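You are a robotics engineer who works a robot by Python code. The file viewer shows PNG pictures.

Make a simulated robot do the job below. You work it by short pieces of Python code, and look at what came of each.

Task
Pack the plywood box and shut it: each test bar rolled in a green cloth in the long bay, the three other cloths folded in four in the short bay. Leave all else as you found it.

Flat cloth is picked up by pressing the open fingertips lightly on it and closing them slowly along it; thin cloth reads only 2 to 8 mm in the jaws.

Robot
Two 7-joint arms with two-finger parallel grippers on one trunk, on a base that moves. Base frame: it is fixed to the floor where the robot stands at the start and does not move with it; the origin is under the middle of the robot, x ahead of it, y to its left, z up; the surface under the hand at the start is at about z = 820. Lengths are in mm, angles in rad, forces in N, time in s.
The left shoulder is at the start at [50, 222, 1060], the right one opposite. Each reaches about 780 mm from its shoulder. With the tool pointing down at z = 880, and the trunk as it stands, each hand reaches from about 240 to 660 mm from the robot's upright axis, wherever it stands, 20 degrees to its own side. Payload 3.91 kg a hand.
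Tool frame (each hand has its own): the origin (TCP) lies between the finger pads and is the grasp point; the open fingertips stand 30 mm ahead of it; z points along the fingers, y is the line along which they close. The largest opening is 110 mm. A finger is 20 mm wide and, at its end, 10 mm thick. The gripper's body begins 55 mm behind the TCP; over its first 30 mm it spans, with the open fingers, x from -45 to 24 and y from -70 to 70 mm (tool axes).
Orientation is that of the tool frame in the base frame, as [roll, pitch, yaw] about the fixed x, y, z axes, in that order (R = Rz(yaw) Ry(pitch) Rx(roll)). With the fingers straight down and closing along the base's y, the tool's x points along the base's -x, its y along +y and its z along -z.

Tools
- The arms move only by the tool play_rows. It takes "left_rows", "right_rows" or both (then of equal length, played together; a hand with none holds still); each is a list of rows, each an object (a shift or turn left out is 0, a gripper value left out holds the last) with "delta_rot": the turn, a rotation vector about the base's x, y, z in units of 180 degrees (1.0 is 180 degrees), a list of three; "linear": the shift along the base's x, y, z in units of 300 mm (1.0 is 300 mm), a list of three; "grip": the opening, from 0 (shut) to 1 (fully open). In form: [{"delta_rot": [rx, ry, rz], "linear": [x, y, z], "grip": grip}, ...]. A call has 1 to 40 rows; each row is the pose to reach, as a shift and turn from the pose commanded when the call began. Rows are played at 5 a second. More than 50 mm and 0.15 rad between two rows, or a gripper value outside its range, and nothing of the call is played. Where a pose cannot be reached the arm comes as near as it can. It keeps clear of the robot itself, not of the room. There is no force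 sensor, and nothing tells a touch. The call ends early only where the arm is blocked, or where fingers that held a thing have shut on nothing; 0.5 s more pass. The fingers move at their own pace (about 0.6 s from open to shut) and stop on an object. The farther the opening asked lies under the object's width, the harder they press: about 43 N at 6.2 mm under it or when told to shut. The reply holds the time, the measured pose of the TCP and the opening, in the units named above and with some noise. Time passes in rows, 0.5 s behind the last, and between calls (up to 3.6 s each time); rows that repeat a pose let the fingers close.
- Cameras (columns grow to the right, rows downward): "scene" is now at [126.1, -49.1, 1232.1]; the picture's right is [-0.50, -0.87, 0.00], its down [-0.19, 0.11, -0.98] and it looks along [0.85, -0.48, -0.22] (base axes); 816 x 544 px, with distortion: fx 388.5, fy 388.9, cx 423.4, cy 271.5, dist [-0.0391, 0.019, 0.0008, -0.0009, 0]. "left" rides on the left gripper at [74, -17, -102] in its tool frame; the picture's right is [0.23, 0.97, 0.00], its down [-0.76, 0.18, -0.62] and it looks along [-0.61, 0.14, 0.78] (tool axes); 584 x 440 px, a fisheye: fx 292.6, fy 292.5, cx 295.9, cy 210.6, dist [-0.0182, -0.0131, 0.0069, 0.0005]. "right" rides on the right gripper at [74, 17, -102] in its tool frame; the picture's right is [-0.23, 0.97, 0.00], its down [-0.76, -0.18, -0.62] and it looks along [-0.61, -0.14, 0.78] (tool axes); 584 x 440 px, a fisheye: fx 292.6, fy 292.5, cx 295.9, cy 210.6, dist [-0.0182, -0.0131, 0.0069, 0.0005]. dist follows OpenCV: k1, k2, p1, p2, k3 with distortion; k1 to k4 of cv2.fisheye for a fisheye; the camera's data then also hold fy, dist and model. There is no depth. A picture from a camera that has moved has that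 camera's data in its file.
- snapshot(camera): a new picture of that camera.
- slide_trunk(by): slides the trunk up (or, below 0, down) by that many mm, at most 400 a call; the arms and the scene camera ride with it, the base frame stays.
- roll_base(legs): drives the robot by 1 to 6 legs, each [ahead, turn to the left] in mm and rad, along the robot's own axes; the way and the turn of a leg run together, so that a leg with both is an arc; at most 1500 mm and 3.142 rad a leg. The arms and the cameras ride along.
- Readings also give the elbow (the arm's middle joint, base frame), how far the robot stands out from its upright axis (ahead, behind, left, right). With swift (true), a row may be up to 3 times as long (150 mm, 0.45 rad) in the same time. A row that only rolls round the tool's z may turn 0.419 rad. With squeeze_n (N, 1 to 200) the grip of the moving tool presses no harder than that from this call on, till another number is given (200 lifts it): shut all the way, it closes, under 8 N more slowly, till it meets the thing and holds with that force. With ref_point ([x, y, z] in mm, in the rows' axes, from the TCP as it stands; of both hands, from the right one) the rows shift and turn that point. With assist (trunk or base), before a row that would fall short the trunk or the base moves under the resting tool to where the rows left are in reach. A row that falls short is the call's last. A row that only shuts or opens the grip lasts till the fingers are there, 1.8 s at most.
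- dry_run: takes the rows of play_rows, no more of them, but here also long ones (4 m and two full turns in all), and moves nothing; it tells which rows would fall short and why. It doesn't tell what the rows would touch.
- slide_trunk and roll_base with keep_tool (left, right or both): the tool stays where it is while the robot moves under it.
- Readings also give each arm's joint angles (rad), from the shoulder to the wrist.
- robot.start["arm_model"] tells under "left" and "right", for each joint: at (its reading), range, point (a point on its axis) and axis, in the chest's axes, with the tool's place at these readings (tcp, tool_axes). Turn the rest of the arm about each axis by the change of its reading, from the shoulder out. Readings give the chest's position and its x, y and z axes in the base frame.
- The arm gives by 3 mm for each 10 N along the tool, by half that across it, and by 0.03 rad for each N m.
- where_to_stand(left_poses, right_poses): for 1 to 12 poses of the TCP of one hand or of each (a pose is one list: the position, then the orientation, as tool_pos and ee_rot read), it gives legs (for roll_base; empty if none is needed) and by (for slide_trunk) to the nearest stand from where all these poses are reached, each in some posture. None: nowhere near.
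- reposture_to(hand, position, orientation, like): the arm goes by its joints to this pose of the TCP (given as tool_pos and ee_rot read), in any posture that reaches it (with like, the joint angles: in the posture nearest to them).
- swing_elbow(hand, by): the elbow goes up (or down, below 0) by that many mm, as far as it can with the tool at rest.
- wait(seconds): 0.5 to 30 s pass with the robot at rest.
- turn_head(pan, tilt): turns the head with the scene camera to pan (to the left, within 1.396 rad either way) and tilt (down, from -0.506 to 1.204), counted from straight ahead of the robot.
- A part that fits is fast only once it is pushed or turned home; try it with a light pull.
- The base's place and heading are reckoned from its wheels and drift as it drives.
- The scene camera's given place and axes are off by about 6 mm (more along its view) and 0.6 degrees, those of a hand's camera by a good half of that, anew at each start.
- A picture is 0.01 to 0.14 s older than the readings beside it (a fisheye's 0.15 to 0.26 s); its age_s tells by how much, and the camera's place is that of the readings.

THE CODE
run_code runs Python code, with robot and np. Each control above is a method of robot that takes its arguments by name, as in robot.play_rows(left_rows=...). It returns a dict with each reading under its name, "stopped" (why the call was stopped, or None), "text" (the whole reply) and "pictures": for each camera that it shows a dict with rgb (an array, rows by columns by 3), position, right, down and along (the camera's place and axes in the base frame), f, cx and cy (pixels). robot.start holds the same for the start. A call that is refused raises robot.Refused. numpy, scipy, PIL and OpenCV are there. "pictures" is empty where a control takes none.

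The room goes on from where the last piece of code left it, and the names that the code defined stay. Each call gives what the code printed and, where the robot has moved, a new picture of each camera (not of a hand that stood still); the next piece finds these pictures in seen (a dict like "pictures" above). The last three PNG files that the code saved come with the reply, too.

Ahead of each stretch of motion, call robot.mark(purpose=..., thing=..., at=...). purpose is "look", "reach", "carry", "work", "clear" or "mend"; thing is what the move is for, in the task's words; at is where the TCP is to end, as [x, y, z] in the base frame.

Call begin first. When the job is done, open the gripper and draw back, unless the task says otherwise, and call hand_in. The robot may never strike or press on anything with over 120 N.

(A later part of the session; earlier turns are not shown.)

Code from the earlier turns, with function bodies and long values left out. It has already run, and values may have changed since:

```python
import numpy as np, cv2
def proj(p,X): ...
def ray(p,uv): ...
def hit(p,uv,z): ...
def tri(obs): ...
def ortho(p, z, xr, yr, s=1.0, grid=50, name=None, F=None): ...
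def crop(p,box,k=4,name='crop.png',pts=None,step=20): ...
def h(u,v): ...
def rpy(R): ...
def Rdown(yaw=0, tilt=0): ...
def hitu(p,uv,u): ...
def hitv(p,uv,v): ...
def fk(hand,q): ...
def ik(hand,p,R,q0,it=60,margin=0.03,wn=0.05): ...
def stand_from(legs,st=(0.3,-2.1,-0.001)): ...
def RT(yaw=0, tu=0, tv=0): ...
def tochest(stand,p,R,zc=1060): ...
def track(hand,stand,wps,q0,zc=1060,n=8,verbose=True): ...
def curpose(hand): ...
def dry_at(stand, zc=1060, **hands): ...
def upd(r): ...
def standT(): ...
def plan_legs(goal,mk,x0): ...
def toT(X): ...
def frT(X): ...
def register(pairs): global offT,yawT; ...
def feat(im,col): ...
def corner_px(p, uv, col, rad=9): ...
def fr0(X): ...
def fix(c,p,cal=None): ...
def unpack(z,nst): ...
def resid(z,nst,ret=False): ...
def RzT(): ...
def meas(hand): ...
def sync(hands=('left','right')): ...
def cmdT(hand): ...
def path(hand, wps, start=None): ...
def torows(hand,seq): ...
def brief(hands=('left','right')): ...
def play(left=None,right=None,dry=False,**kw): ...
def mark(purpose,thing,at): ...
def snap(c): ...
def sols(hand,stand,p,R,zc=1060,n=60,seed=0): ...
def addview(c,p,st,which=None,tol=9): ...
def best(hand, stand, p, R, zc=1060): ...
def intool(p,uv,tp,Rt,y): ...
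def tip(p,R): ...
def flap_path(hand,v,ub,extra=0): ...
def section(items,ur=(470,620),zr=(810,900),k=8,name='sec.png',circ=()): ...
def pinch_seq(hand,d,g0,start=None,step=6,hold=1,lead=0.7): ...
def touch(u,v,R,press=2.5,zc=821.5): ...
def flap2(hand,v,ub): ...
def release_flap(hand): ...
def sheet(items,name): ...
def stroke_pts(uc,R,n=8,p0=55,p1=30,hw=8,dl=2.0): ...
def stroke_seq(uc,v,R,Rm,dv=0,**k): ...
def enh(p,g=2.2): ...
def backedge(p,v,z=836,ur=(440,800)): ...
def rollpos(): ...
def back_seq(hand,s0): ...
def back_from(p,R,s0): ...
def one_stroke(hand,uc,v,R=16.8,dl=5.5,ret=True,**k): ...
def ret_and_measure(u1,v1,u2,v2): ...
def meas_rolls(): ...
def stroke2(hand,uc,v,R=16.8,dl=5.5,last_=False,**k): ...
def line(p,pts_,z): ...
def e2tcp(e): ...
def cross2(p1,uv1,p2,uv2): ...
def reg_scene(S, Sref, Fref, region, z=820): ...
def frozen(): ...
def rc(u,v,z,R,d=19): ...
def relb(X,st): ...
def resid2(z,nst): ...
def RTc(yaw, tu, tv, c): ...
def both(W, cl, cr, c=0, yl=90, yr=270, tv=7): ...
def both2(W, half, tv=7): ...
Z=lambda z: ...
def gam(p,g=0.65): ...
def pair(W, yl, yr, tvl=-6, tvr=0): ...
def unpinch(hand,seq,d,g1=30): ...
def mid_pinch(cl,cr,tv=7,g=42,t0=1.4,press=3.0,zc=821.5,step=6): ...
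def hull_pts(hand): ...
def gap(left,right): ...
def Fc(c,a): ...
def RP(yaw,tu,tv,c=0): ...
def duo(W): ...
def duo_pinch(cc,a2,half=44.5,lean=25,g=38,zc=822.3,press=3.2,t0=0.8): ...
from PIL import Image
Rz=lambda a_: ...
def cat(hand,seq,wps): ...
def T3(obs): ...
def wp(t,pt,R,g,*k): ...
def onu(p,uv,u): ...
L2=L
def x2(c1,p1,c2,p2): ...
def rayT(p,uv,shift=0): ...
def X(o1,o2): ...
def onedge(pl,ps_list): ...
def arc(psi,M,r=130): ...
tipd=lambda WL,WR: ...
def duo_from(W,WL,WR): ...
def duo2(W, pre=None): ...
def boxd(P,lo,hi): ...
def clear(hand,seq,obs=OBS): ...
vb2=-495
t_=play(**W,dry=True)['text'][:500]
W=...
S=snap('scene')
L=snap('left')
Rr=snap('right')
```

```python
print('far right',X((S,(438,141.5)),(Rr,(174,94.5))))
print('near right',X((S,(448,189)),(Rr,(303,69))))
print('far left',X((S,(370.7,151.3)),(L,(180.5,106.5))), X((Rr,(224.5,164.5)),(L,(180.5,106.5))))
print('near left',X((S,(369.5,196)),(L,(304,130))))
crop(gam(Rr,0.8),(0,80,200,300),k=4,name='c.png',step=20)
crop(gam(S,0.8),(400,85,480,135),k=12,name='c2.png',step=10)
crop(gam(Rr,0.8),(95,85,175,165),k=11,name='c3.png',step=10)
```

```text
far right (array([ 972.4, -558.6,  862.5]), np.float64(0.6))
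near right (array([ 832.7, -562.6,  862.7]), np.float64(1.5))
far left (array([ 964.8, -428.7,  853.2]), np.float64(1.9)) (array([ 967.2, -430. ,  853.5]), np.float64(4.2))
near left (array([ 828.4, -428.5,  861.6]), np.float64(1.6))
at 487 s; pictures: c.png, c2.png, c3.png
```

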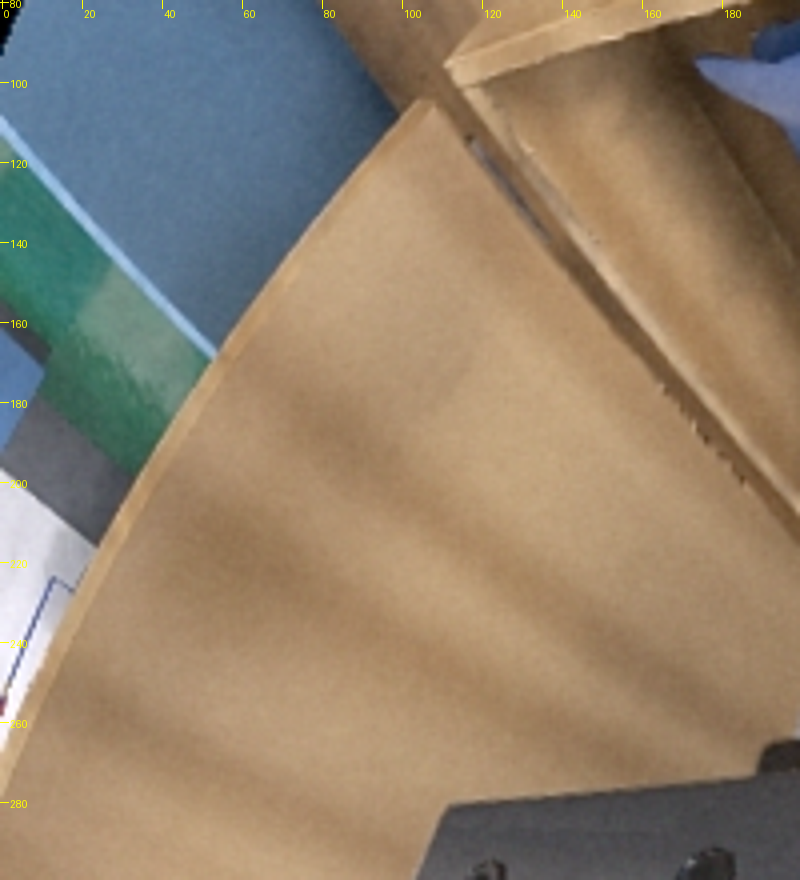

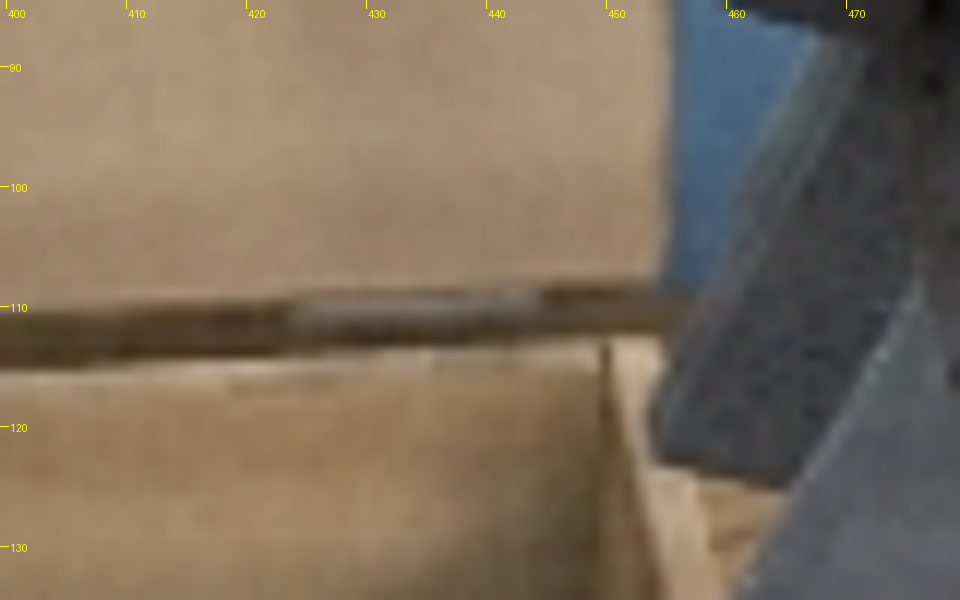

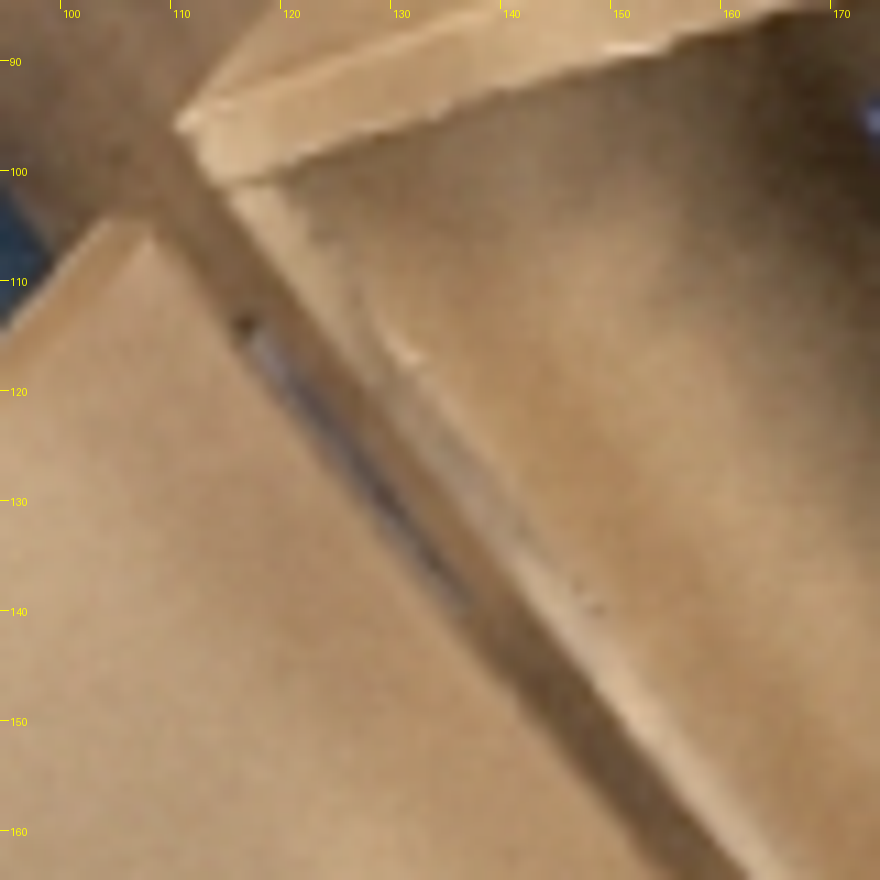

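```python
print('hinge end',X((S,(444.5,109.5)),(Rr,(117.3,114))),X((S,(424,110.5)),(Rr,(137,139))))
print('lid bottom corner',X((S,(455,108)),(Rr,(108.3,105.8))))
print('box rear corner',X((S,(450.3,112.7)),(Rr,(114.5,101.5))))
def onv(p,uv,v):
    c_,e_=rayT(p,uv); return c_+(e_-c_)*(v-c_[1])/(e_[1]-c_[1])
for uv in [(108.3,105.8),(104,104.3),(55,170),(52.5,168),(21,229),(18.5,227),(1,276)]: print(uv,onv(Rr,uv,-596))
```

```text
hinge end (array([1023.7, -575.7,  898.8]), np.float64(1.0)) (array([1022.7, -535.6,  899.2]), np.float64(0.7))
lid bottom corner (array([1014.5, -594.4,  907.3]), np.float64(2.6))
box rear corner (array([1025.2, -587.5,  890.8]), np.float64(1.3))
(108.3, 105.8) [1010.6 -596.   911.7]
(104, 104.3) [1024.1 -596.   905.3]
(55, 170) [1034.9 -596.   988.3]
(52.5, 168) [1045.  -596.   985.1]
(21, 229) [1045.1 -596.  1050.3]
(18.5, 227) [1055.1 -596.  1049.1]
(1, 276) [1050.5 -596.  1097.1]
at 487 s; pictures: none, as the robot has not moved
```

```python
WL=path('left',[wp(1.2,(835,-325,1080),RP(90,32,-9),46),wp(2.4,(880,-215,1180),RP(90,52,0,5),58)])
WR=path('right',[wp(1.2,(735,-665,1010),RP(90,8,28),44),wp(2.4,(640,-715,990),RP(90,0,40,5),56)])
print(gap(WL,WR),clear('left',WL),clear('right',WR))
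t_=play(left=WL,right=WR,dry=True)['text'][:500]
if t_.startswith('every'):
    mark('reach','box lid',WL[-1][0]); r=play(left=WL,right=WR)
    S=snap('scene'); L=snap('left'); Rr=snap('right')
```

```text
(np.float64(113.2), 0) {'front': (85, 0), 'right': (190, 0), 'div': (88, 0), 'back': (186, 0), 'rack': (252, 0), 'table': 217} {'front': (83, 0), 'right': (83, 0), 'div': (210, 0), 'back': (189, 0), 'rack': (137, 0), 'table': 210}
left 12 rows, max step 32 mm 0.091 rad
right 12 rows, max step 28 mm 0.060 rad
DRY: every row is in reach
!! None {"left joints allow a turn about the tool's z of": [2.443, -4.189], "right joints allow a turn about the tool's z of": [4.538, -1.571]}
left T [ 856.1 -217.3 1199. ] off [-0.4 -0.2  0.5] rot 0.006 open 58.2 q [1.836, 0.707, -1.593, 1.421, -2.054, 1.114, -0.698] elbow [ 476.7  -65.7 1262. ]
right T [ 641.2 -735.  1012.7] off [-0.5 -0.8 -0.3] rot 0.004 open 56.3 q [1.553, 1.258, -1.684, 1.696, 2.231, -1.225, -1.347] elbow [ 388.9 -968.7 1196. ]
t 489.3 chest z 1199.8 stand [ 208.5 -474.5    2.1]
at 489 s; pictures: scene, right, left
```

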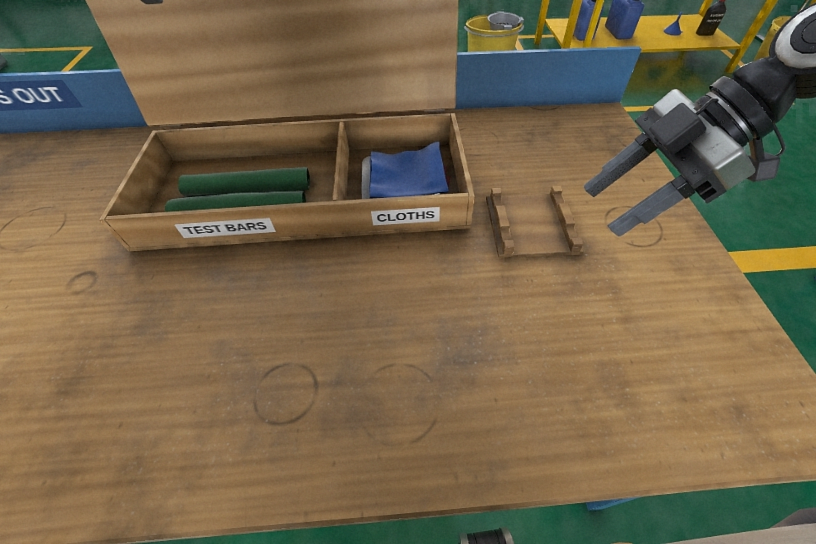

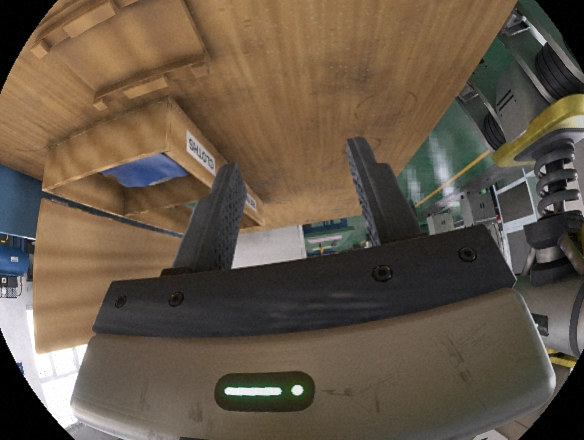

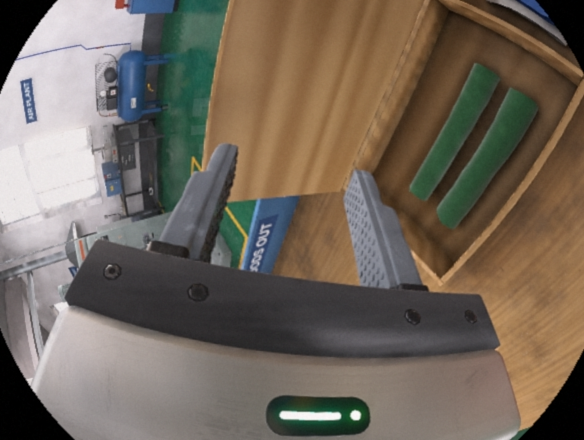

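```python
Sref2=S; Fref2=frozen(); Lpre=L; Rpre=Rr
crop(gam(Rr,0.8),(20,320,80,370),k=12,name='c.png',step=10)
crop(gam(L,0.8),(170,0,260,190),k=5,name='c2.png',step=10)
for uv in [(36,352.5),(35,335),(41,200)]: print(uv,onv(Rr,uv,-596))
for uv in [(227,5),(215,60),(206,130)]:
    print(uv,[np.round(toT(hit(L,uv,z))) for z in (1135,1142,1149)])
for uv in [(496,160),(510,140),(545,105)]:
    print('hip',uv,[np.round(onv(Rr,uv,v)) for v in (-330,-474,-620)])
```

```text
(36, 352.5) [1070.8 -596.  1137.4]
(35, 335) [1062.4 -596.  1108.8]
(41, 200) [1022.1 -596.   908.1]
(227, 5) [array([1082., -274., 1135.]), array([1067., -275., 1142.]), array([1052., -276., 1149.])]
(215, 60) [array([1082., -210., 1135.]), array([1067., -215., 1142.]), array([1053., -219., 1149.])]
(206, 130) [array([1077., -123., 1135.]), array([1063., -132., 1142.]), array([1048., -141., 1149.])]
hip (496, 160) [array([ 210., -330.,  893.]), array([ 326., -474.,  934.]), array([ 443., -620.,  975.])]
hip (510, 140) [array([ 143., -330.,  849.]), array([ 277., -474.,  902.]), array([ 412., -620.,  955.])]
hip (545, 105) [array([ -62., -330.,  753.]), array([ 127., -474.,  832.]), array([ 319., -620.,  911.])]
at 489 s; pictures: c.png, c2.png
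```

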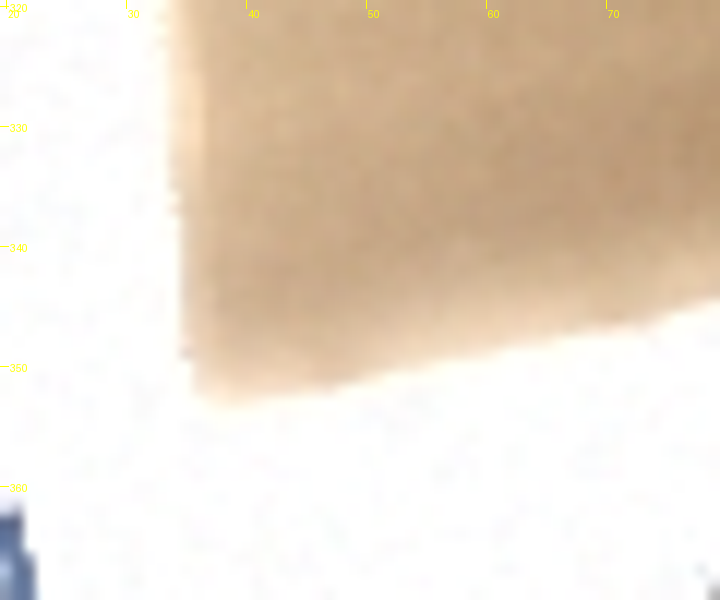

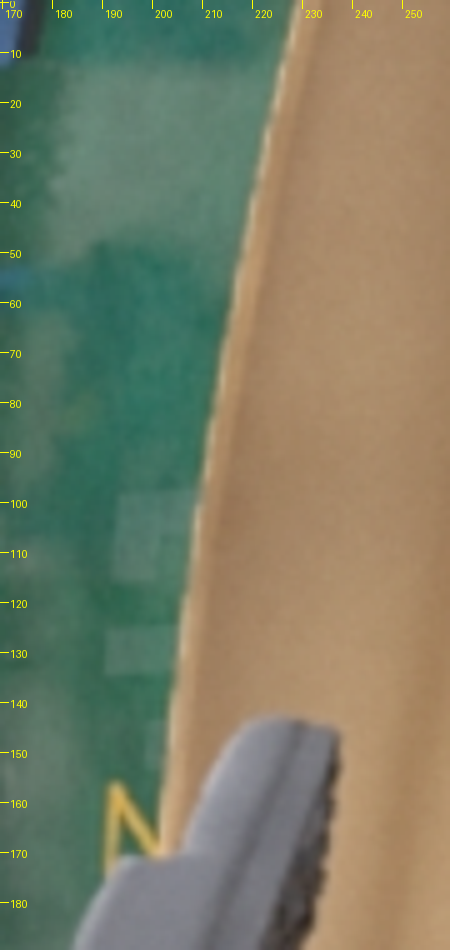

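```python
from PIL import ImageDraw
def overlay(p,box,k,lines):
    im=Image.fromarray(gam(p,0.7)['rgb'][box[1]:box[3],box[0]:box[2]]).resize(((box[2]-box[0])*k,(box[3]-box[1])*k),Image.BICUBIC); dr=ImageDraw.Draw(im)
    for pts,col in lines:
        q=[tuple((np.ravel(proj(p,frT(np.array(x,float))))-box[:2]+0.5)*k) for x in pts]; dr.line(q,fill=col,width=1)
    return np.array(im)
vs=np.linspace(-642,-306,15)
lines=[([(u,v,z) for v in vs],col) for u,col in ((283,(255,0,0)),(314,(0,255,255))) for z in (790,820)]+[([(366,v,820) for v in np.linspace(-800,-100,30)],(255,255,0))]
a_=overlay(Rpre,(400,0,584,260),4,lines); b_=overlay(L2,(400,130,584,390),4,lines)
Image.fromarray(np.hstack([a_,b_])).save('o.png')
```

```text
at 489 s; pictures: o.png
```

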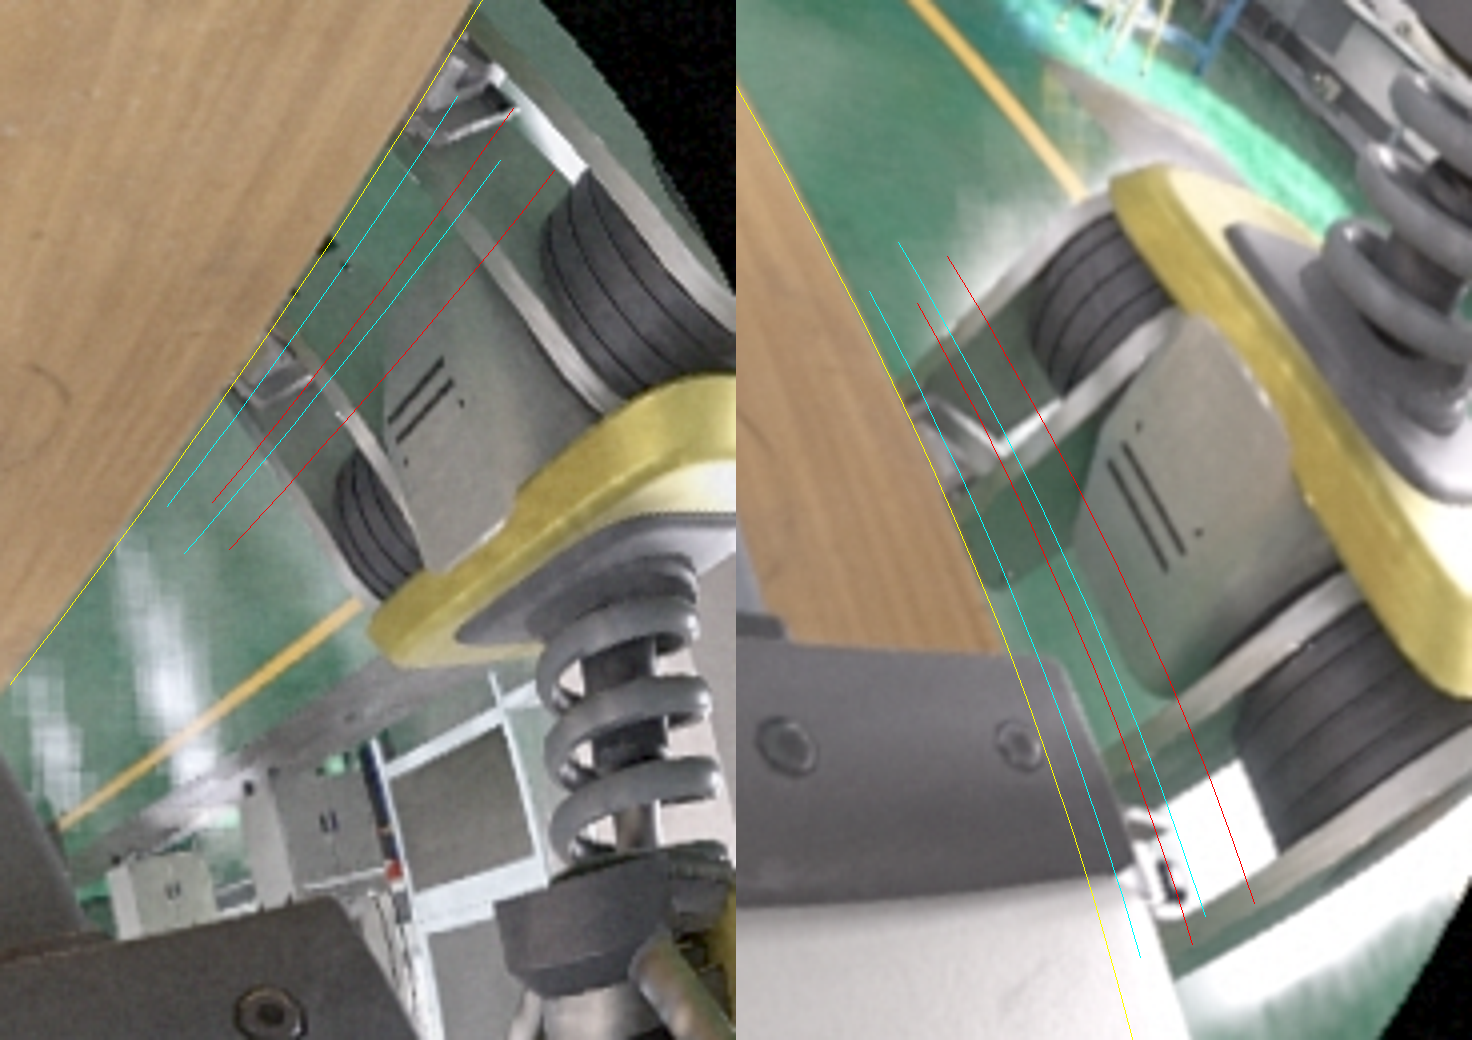

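```python
mark('reach','box lid',(925,-280,1199))
r=robot.roll_base(legs=[[52,-0.089]]); print(r['stopped']); upd(r); sync(); brief()
S=snap('scene')
pr=reg_scene(S,Sref2,Fref2,((420,740),(-600,-50)))
pr2=reg_scene(S,Sref2,Fref2,((770,1010),(-620,-10)),z=880)
```

```text
stopped in leg 1: the robot was blocked (the scanner: something stands in the base's way); the commanded pose is now the measured one
left T [ 917.1 -267.  1198.6] off [0. 0. 0.] rot 0.000 open 58.2 q [1.836, 0.707, -1.593, 1.421, -2.054, 1.114, -0.696] elbow [ 550.2  -86.9 1262. ]
right T [ 663.9 -766.4 1012.7] off [0. 0. 0.] rot 0.000 open 56.3 q [1.555, 1.257, -1.684, 1.695, 2.231, -1.225, -1.346] elbow [ 394.7 -980.7 1196. ]
t 492.6 chest z 1199.8 stand [ 252.3 -473.8   -2.3]
ecc 0.84 [[1.0, -1.4], [-1.2, -1.4], [1.0, -0.1], [-1.2, -0.1]]
ecc 0.91 [[-1.0, -1.3], [-0.7, -1.3], [-1.0, -1.4], [-0.7, -1.4]]
at 493 s; pictures: scene, right, left
```

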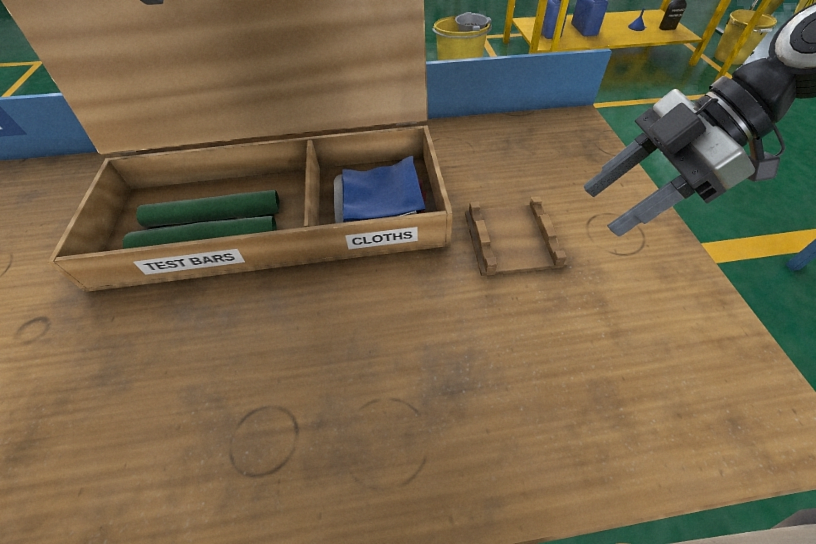

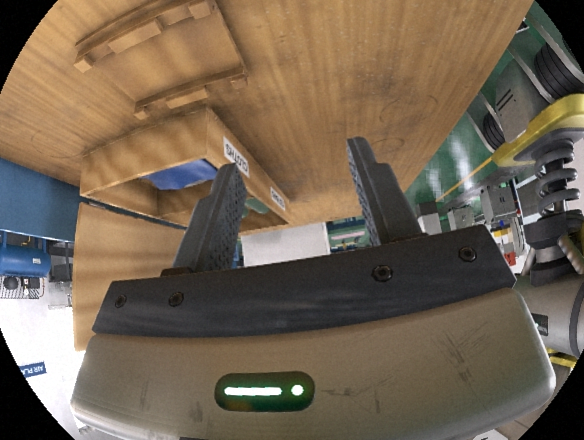

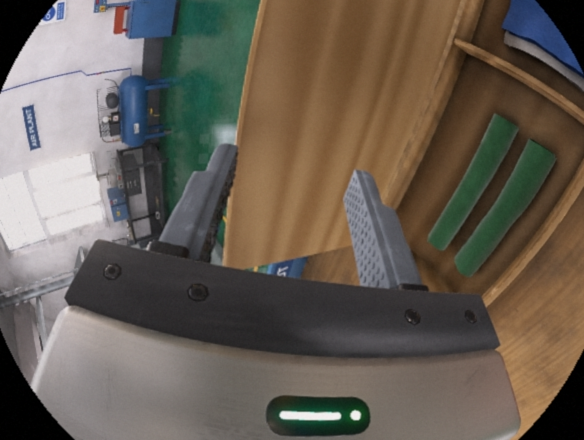

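```python
register(pr2)
Ah=np.array([1023.,899.]); rho=244.8; db=4.5; df=-5.0; vl=-280
def lidpose(th,beta,w,s,mode,off=0):
    t=np.radians(th); b=np.radians(beta); rr=np.array([-np.cos(t),np.sin(t)]); nn=np.array([np.sin(t),np.cos(t)])
    z_=-np.cos(b)*rr+np.sin(b)*nn; y_=np.sin(b)*rr+np.cos(b)*nn
    if mode=='far': c_=Ah+rho*rr+db*nn+s*z_-(w/2-off)*y_
    else: c_=Ah+rho*rr+df*nn+s*z_+w/2*y_
    return np.array([c_[0],vl,c_[1]]),RP(90,beta-(th-90),0),w
def lw(t,*a_,**k):
    p_,R_,w_=lidpose(*a_,**k); return wp(t,p_,R_,w_)
W=path('left',[lw(1.4,100.5,65.5,82,-28,'far',off=7)])
Wt=cat('left',W,[lw(0.6,100.5,65.5,80,18,'far',off=6),lw(1.0,100.5,65.5,76,18,'far'),lw(1.6,92,54,56,21,'far'),lw(2.2,82,39,41,25,'far'),lw(2.8,65,18,27,28,'far'),lw(3.4,45,0,20,28,'near'),lw(4.0,25,-12,22,22,'near'),lw(4.6,8,-22,24,14,'near')])
print(play(left=Wt,dry=True)['text'][:500])
L=snap('left'); Rr=snap('right')
print(onv(Rr,(74.5,350),-596)); crop(gam(Rr,0.8),(55,320,115,370),k=12,name='c.png',step=10)
```

```text
yawT -0.2235 off [-50.5  -0.5   0. ] res [[0.0, 0.0], [0.0, -0.0], [-0.0, 0.0], [-0.0, -0.0]] stand [ 253.1 -472.2   -2.3]
left 30 rows, max step 30 mm 0.053 rad
DRY: left hand would fall short: row 29, 30 (row 29: joint 5 at its end (1 is at the shoulder); short by 24.0 mm and 0.035 rad; another posture of the arm reaches the last pose; with assist the robot looks for a place from which the rows are in reach)
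left hand would fall short: row 29, 30 (row 29: joint 5 at its end (1 is at the shoulder); short by 24.0 mm and 0.035 rad; another posture of the arm reaches the last pose; with assist the robot looks for a place from which the rows are in reach)
[1071.3 -596.  1137.8]
at 493 s; pictures: scene, c.png
```

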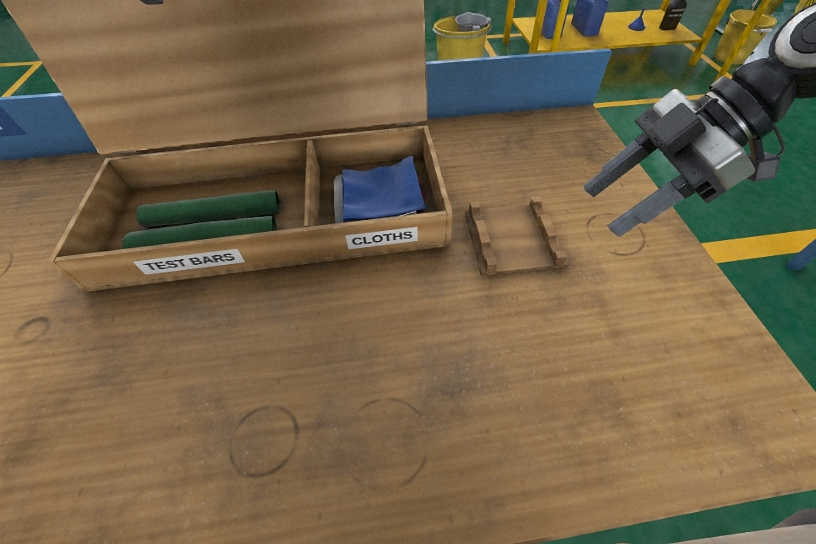

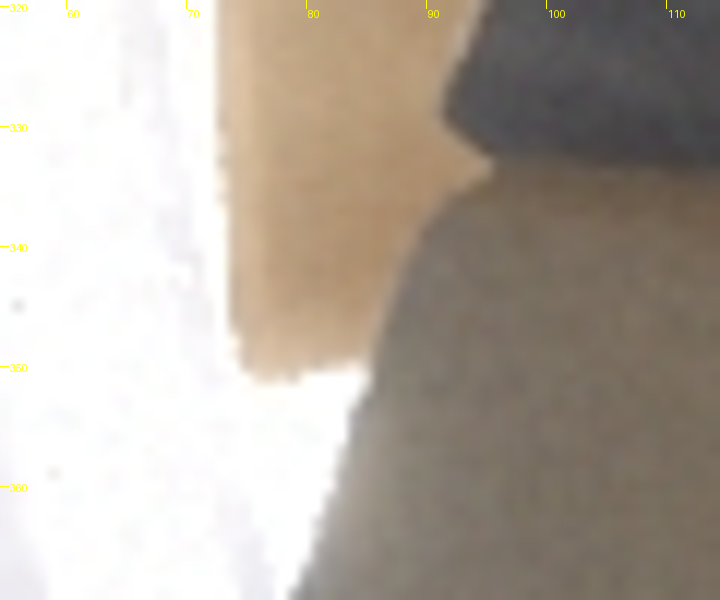

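```python
for vl in (-290,-320):
  for te in (46,52):
    W=path('left',[lw(1.4,100.5,65.5,82,-28,'far',off=7)])
    Wt=cat('left',W,[lw(0.6,100.5,65.5,80,18,'far',off=6),lw(1.0,100.5,65.5,76,18,'far'),lw(1.6,92,54,56,21,'far'),lw(2.2,82,39,41,25,'far'),lw(2.8,65,18,27,28,'far'),lw(3.4,45,-2,21,28,'near'),lw(4.0,25,-21,26,22,'near'),lw(4.6,8,te-82,30,14,'near'),lw(5.2,1,te-89,30,-4,'near')])
    print(vl,te,play(left=Wt,dry=True)['text'][:200])
```

```text
left 33 rows, max step 29 mm 0.031 rad
DRY: every row is in reach
-290 46 every row is in reach
left 33 rows, max step 29 mm 0.065 rad
DRY: every row is in reach
-290 52 every row is in reach
left 33 rows, max step 29 mm 0.031 rad
DRY: every row is in reach
-320 46 every row is in reach
left 33 rows, max step 29 mm 0.065 rad
DRY: every row is in reach
-320 52 every row is in reach
at 493 s; pictures: scene
```

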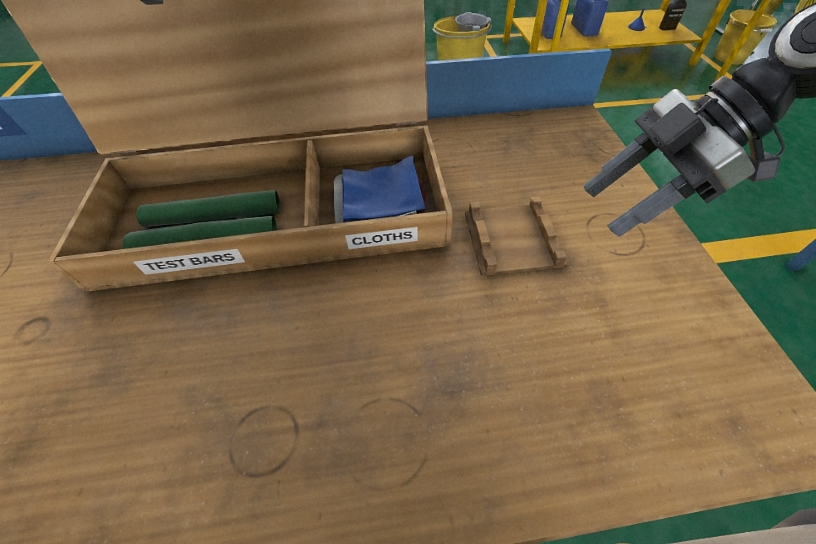

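```python
vl=-300
W=path('left',[lw(1.4,100.5,65.5,82,-28,'far',off=7)])
mark('reach','box lid',W[-1][0]); r=play(left=W)
Lq=snap('left')
def edge_overlay(p,th,box,k,name='c.png',extra=()):
    t=np.radians(th); rr=np.array([-np.cos(t),np.sin(t)]); nn=np.array([np.sin(t),np.cos(t)]); lines=[]
    for dn,col in((db,(255,0,0)),(df,(0,255,255))):
        e_=Ah+rho*rr+dn*nn; lines.append(([(e_[0],v,e_[1]) for v in np.linspace(-420,-19,40)],col))
    Image.fromarray(overlay(p,box,k,lines+list(extra))).save(name)
edge_overlay(Lq,100.5,(150,0,400,280),4)
```

```text
!! None {"left joints allow a turn about the tool's z of": [2.269, -4.189]}
left T [1004.7 -300.4 1144.5] off [-0.4 -0.4  0.2] rot 0.004 open 82.3 q [1.686, 0.414, -1.604, 0.935, -2.105, 0.869, -0.794] elbow [ 595.8 -164.5 1231. ]
t 494.5 chest z 1199.8 stand [ 253.1 -472.2   -2.3]
at 494 s; pictures: scene, left, c.png
```

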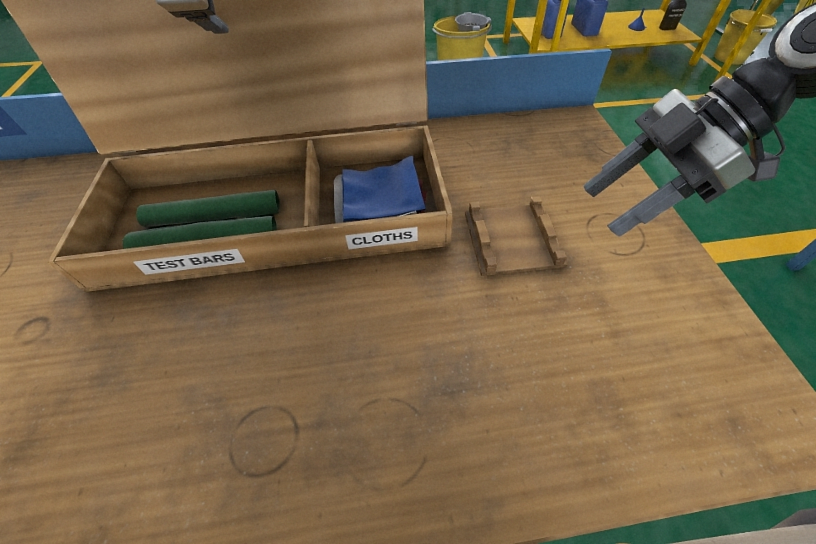

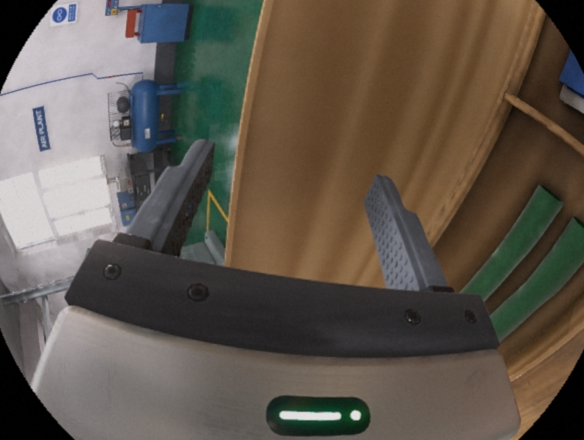

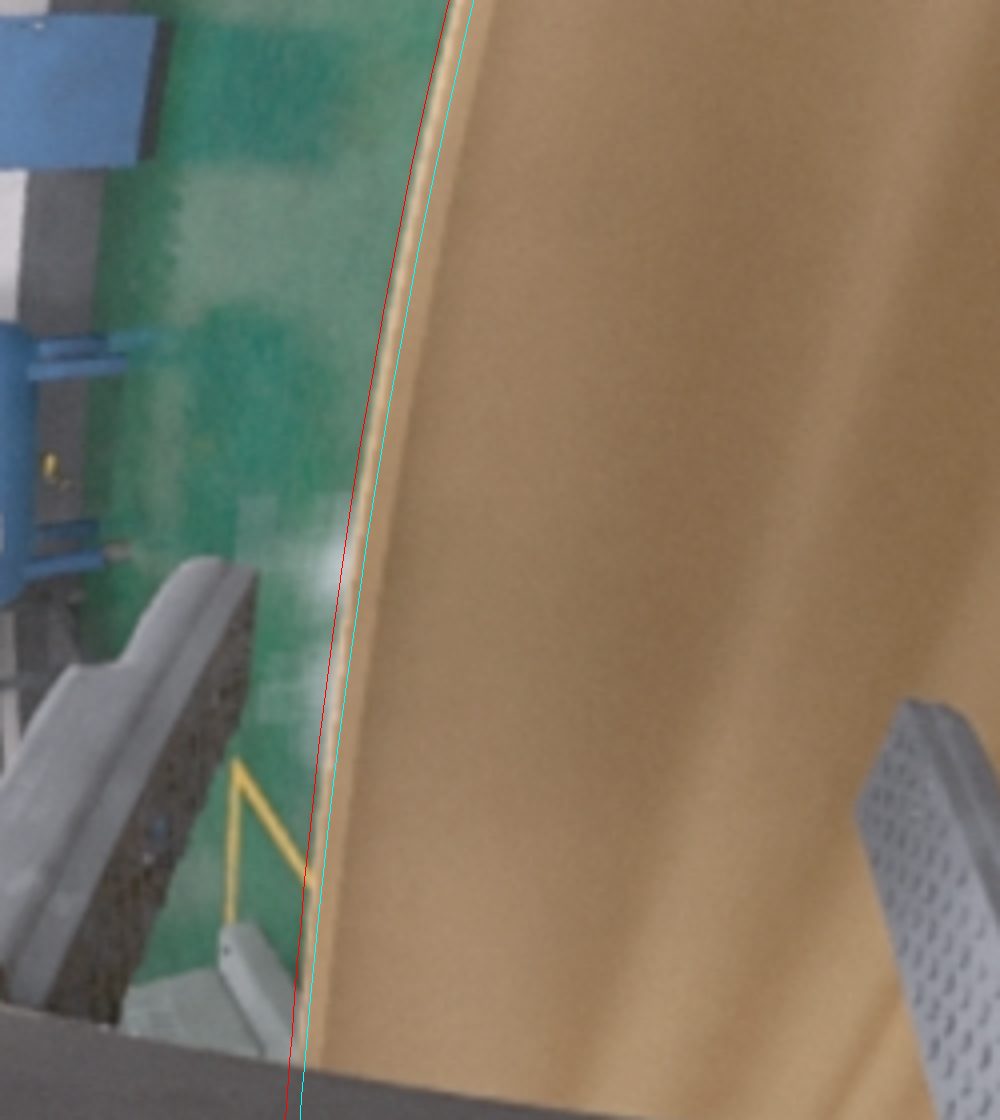

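```python
W=path('left',[lw(0.8,100.5,65.5,84,16,'far',off=6),lw(1.2,100.5,65,79,18,'far',off=0),lw(2.0,92,54,60,21,'far'),lw(2.8,82,39,44,25,'far'),lw(3.4,74,28,35,27,'far')])
mark('work','box lid',W[-1][0]); r=play(left=W)
Lq=snap('left'); Rr=snap('right'); edge_overlay(Lq,74,(180,0,400,280),4)
```

```text
!! None {"left joints allow a turn about the tool's z of": [2.269, -4.189]}
left T [ 945.3 -300.4 1126. ] off [ 0.1 -0.4  0.4] rot 0.004 open 34.7 q [1.71, 0.534, -1.595, 1.196, -2.007, 1.091, -0.756] elbow [ 582.9 -130.5 1236. ]
t 498.9 chest z 1199.8 stand [ 253.1 -472.2   -2.3]
at 499 s; pictures: scene, left, c.png
```

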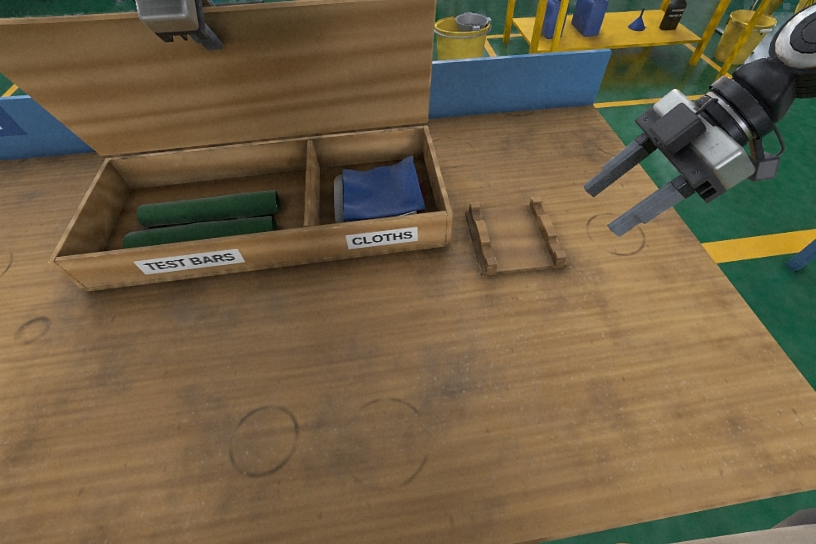

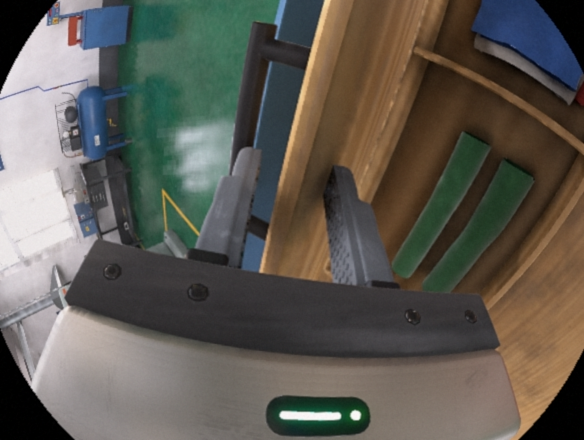

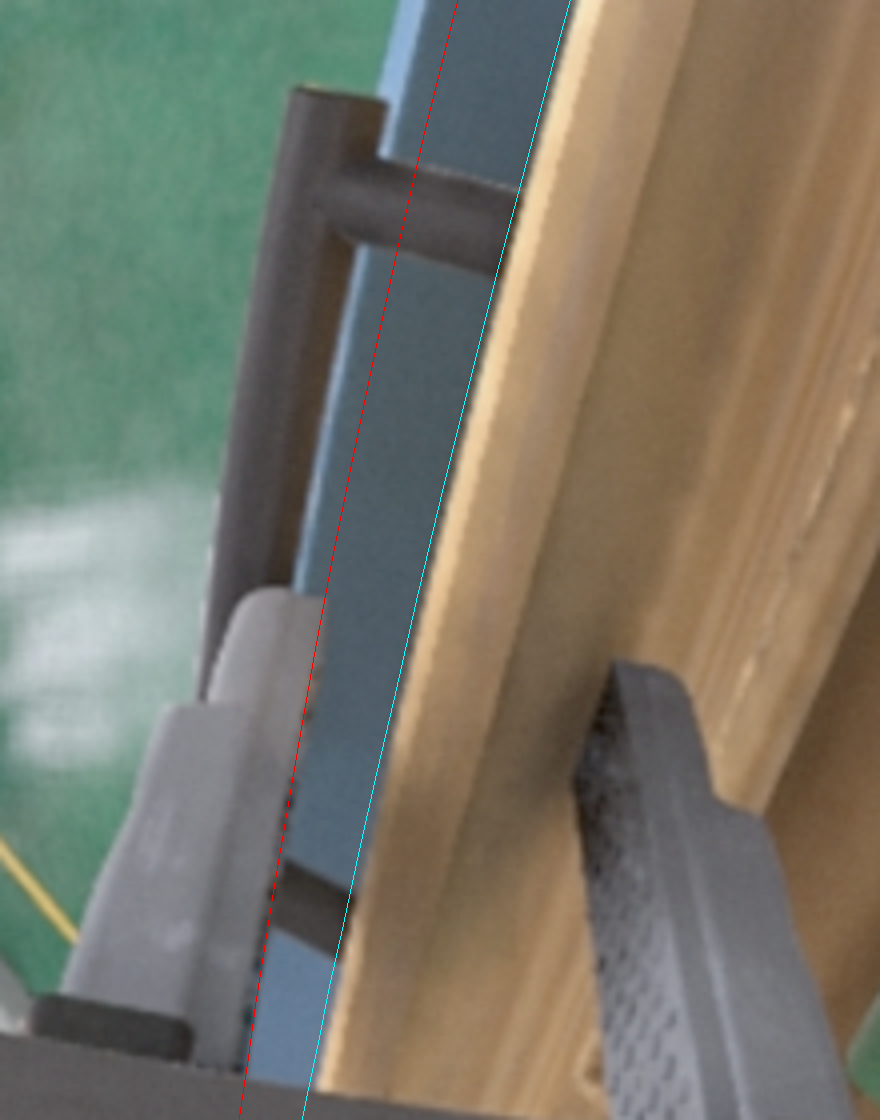

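```python
S=snap('scene'); Image.fromarray(gam(Rr,0.8)['rgb']).save('r.png')
# actual lid angle from the left picture
for th in (72,71.5,71):
    t=np.radians(th); rr=np.array([-np.cos(t),np.sin(t)]); nn=np.array([np.sin(t),np.cos(t)])
    print(th,[np.round(proj(Lq,frT(np.array([*(Ah+rho*rr+dn*nn)[:1],-330,(Ah+rho*rr+dn*nn)[1]])))) .tolist() for dn in (db,df)])
t=np.radians(71.7); rr=np.array([-np.cos(t),np.sin(t)]); nn=np.array([np.sin(t),np.cos(t)])
def lidc(P): q_=np.array([P[0],P[2]])-Ah; return np.round([rho-q_@rr,q_@nn-db,P[1]])
for nm,uv in [('post1 joint',(264,51)),('post1 base',(306,57)),('post2 mid',(259,227)),('bar end',(264,23))]:
    c_,e_=rayT(Lq,uv); dd=(e_-c_)/100
    print(nm,[lidc(c_+dd*k).tolist() for k in (150,170,190,210,230)])
```

```text
72 [[283.0, 143.0], [306.0, 152.0]]
71.5 [[288.0, 145.0], [311.0, 155.0]]
71 [[293.0, 147.0], [317.0, 157.0]]
post1 joint [[39.0, 38.0, -355.0], [56.0, 48.0, -352.0], [73.0, 58.0, -349.0], [90.0, 68.0, -346.0], [108.0, 78.0, -343.0]]
post1 base [[48.0, 20.0, -356.0], [66.0, 27.0, -353.0], [85.0, 34.0, -350.0], [103.0, 42.0, -348.0], [122.0, 49.0, -345.0]]
post2 mid [[12.0, 9.0, -275.0], [25.0, 15.0, -261.0], [39.0, 21.0, -248.0], [53.0, 27.0, -234.0], [66.0, 32.0, -221.0]]
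bar end [[39.0, 42.0, -369.0], [56.0, 52.0, -368.0], [73.0, 62.0, -367.0], [90.0, 72.0, -366.0], [107.0, 83.0, -365.0]]
at 499 s; pictures: r.png
```

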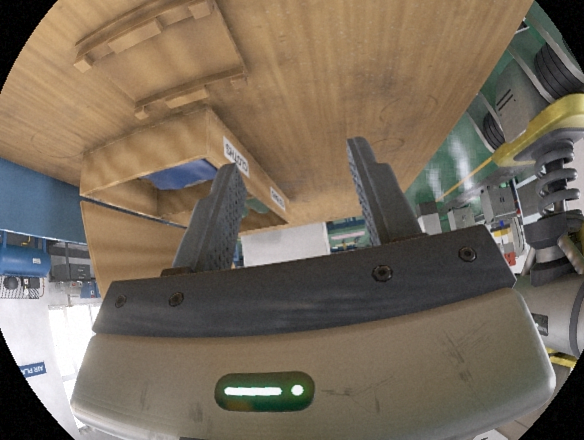

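```python
def lw2(t,th,beta,w,s):
    t_=np.radians(th); b=np.radians(beta); rr=np.array([-np.cos(t_),np.sin(t_)]); nn=np.array([np.sin(t_),np.cos(t_)])
    y_=np.sin(b)*rr+np.cos(b)*nn; c_=Ah+(rho-s)*rr+df*nn+w/2*y_
    return wp(t,(c_[0],vl,c_[1]),RP(90,beta-(th-90),0),w)
W=path('left',[lw2(0.9,61,15,23,27),lw2(1.7,46,1,19,22),lw(2.2,36,-9,19,19,'near'),lw(2.8,24,-19,22,16,'near'),lw(3.8,9,-31,26,12,'near')])
print(clear('left',W))
mark('work','box lid',W[-1][0]); r=play(left=W)
Lq=snap('left'); Rr=snap('right')
rim=[([(778,v,894) for v in np.linspace(-420,-19,40)],(255,255,0))]
edge_overlay(Lq,9,(180,0,400,280),4,extra=rim)
```

```text
{'front': (18, 18), 'right': (244, 18), 'div': (64, 18), 'back': (190, 0), 'rack': (291, 18), 'table': 116}
!! None {"left joints allow a turn about the tool's z of": [3.491, -3.316]}
left T [ 775.3 -300.9  953.2] off [ 0.3 -0.9 -0.7] rot 0.004 open 26.9 q [1.401, 0.874, -1.812, 2.03, -2.759, 1.148, 0.016] elbow [ 523.9  -46.5 1160. ]
t 503.3 chest z 1199.7 stand [ 253.1 -472.2   -2.3]
at 503 s; pictures: scene, left, c.png
```

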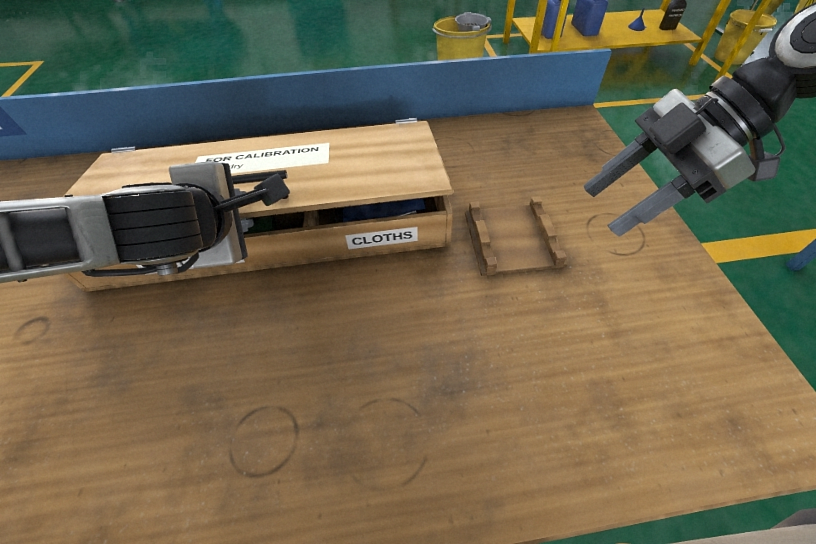

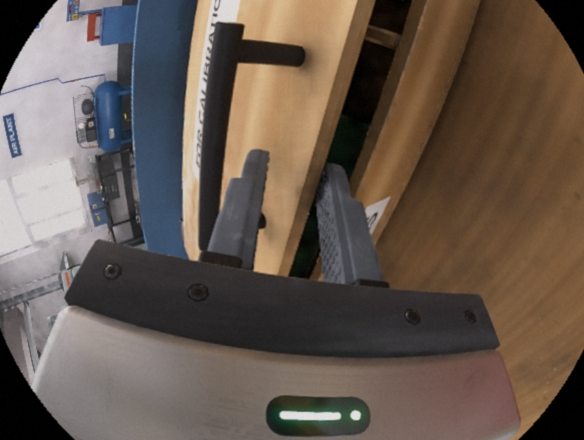

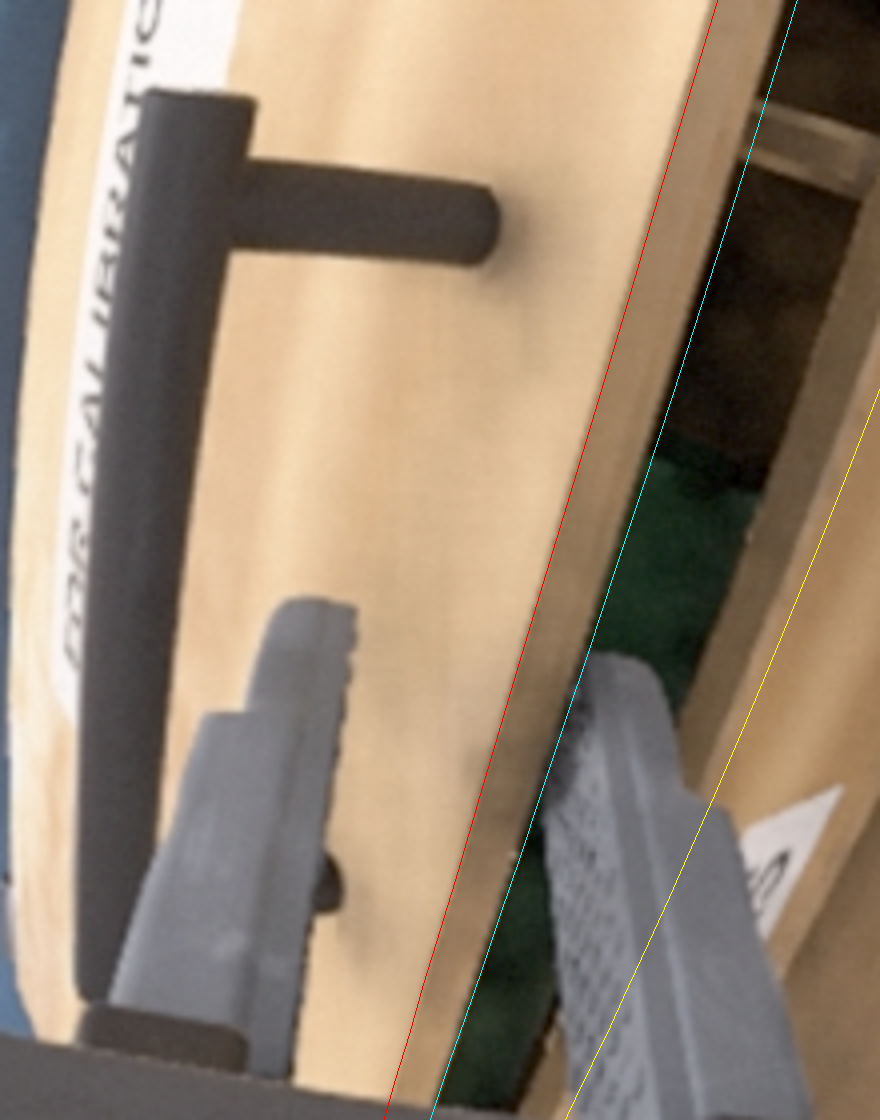

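```python
S=snap('scene')
crop(gam(S,0.8),(425,175,470,255),k=12,name='c.png',step=10)
crop(gam(Rr,0.8),(170,90,250,190),k=10,name='c2.png',step=10)
crop(gam(Lq,0.7),(330,0,450,200),k=5,name='c3.png',step=10)
```

```text
at 503 s; pictures: c.png, c2.png, c3.png
```

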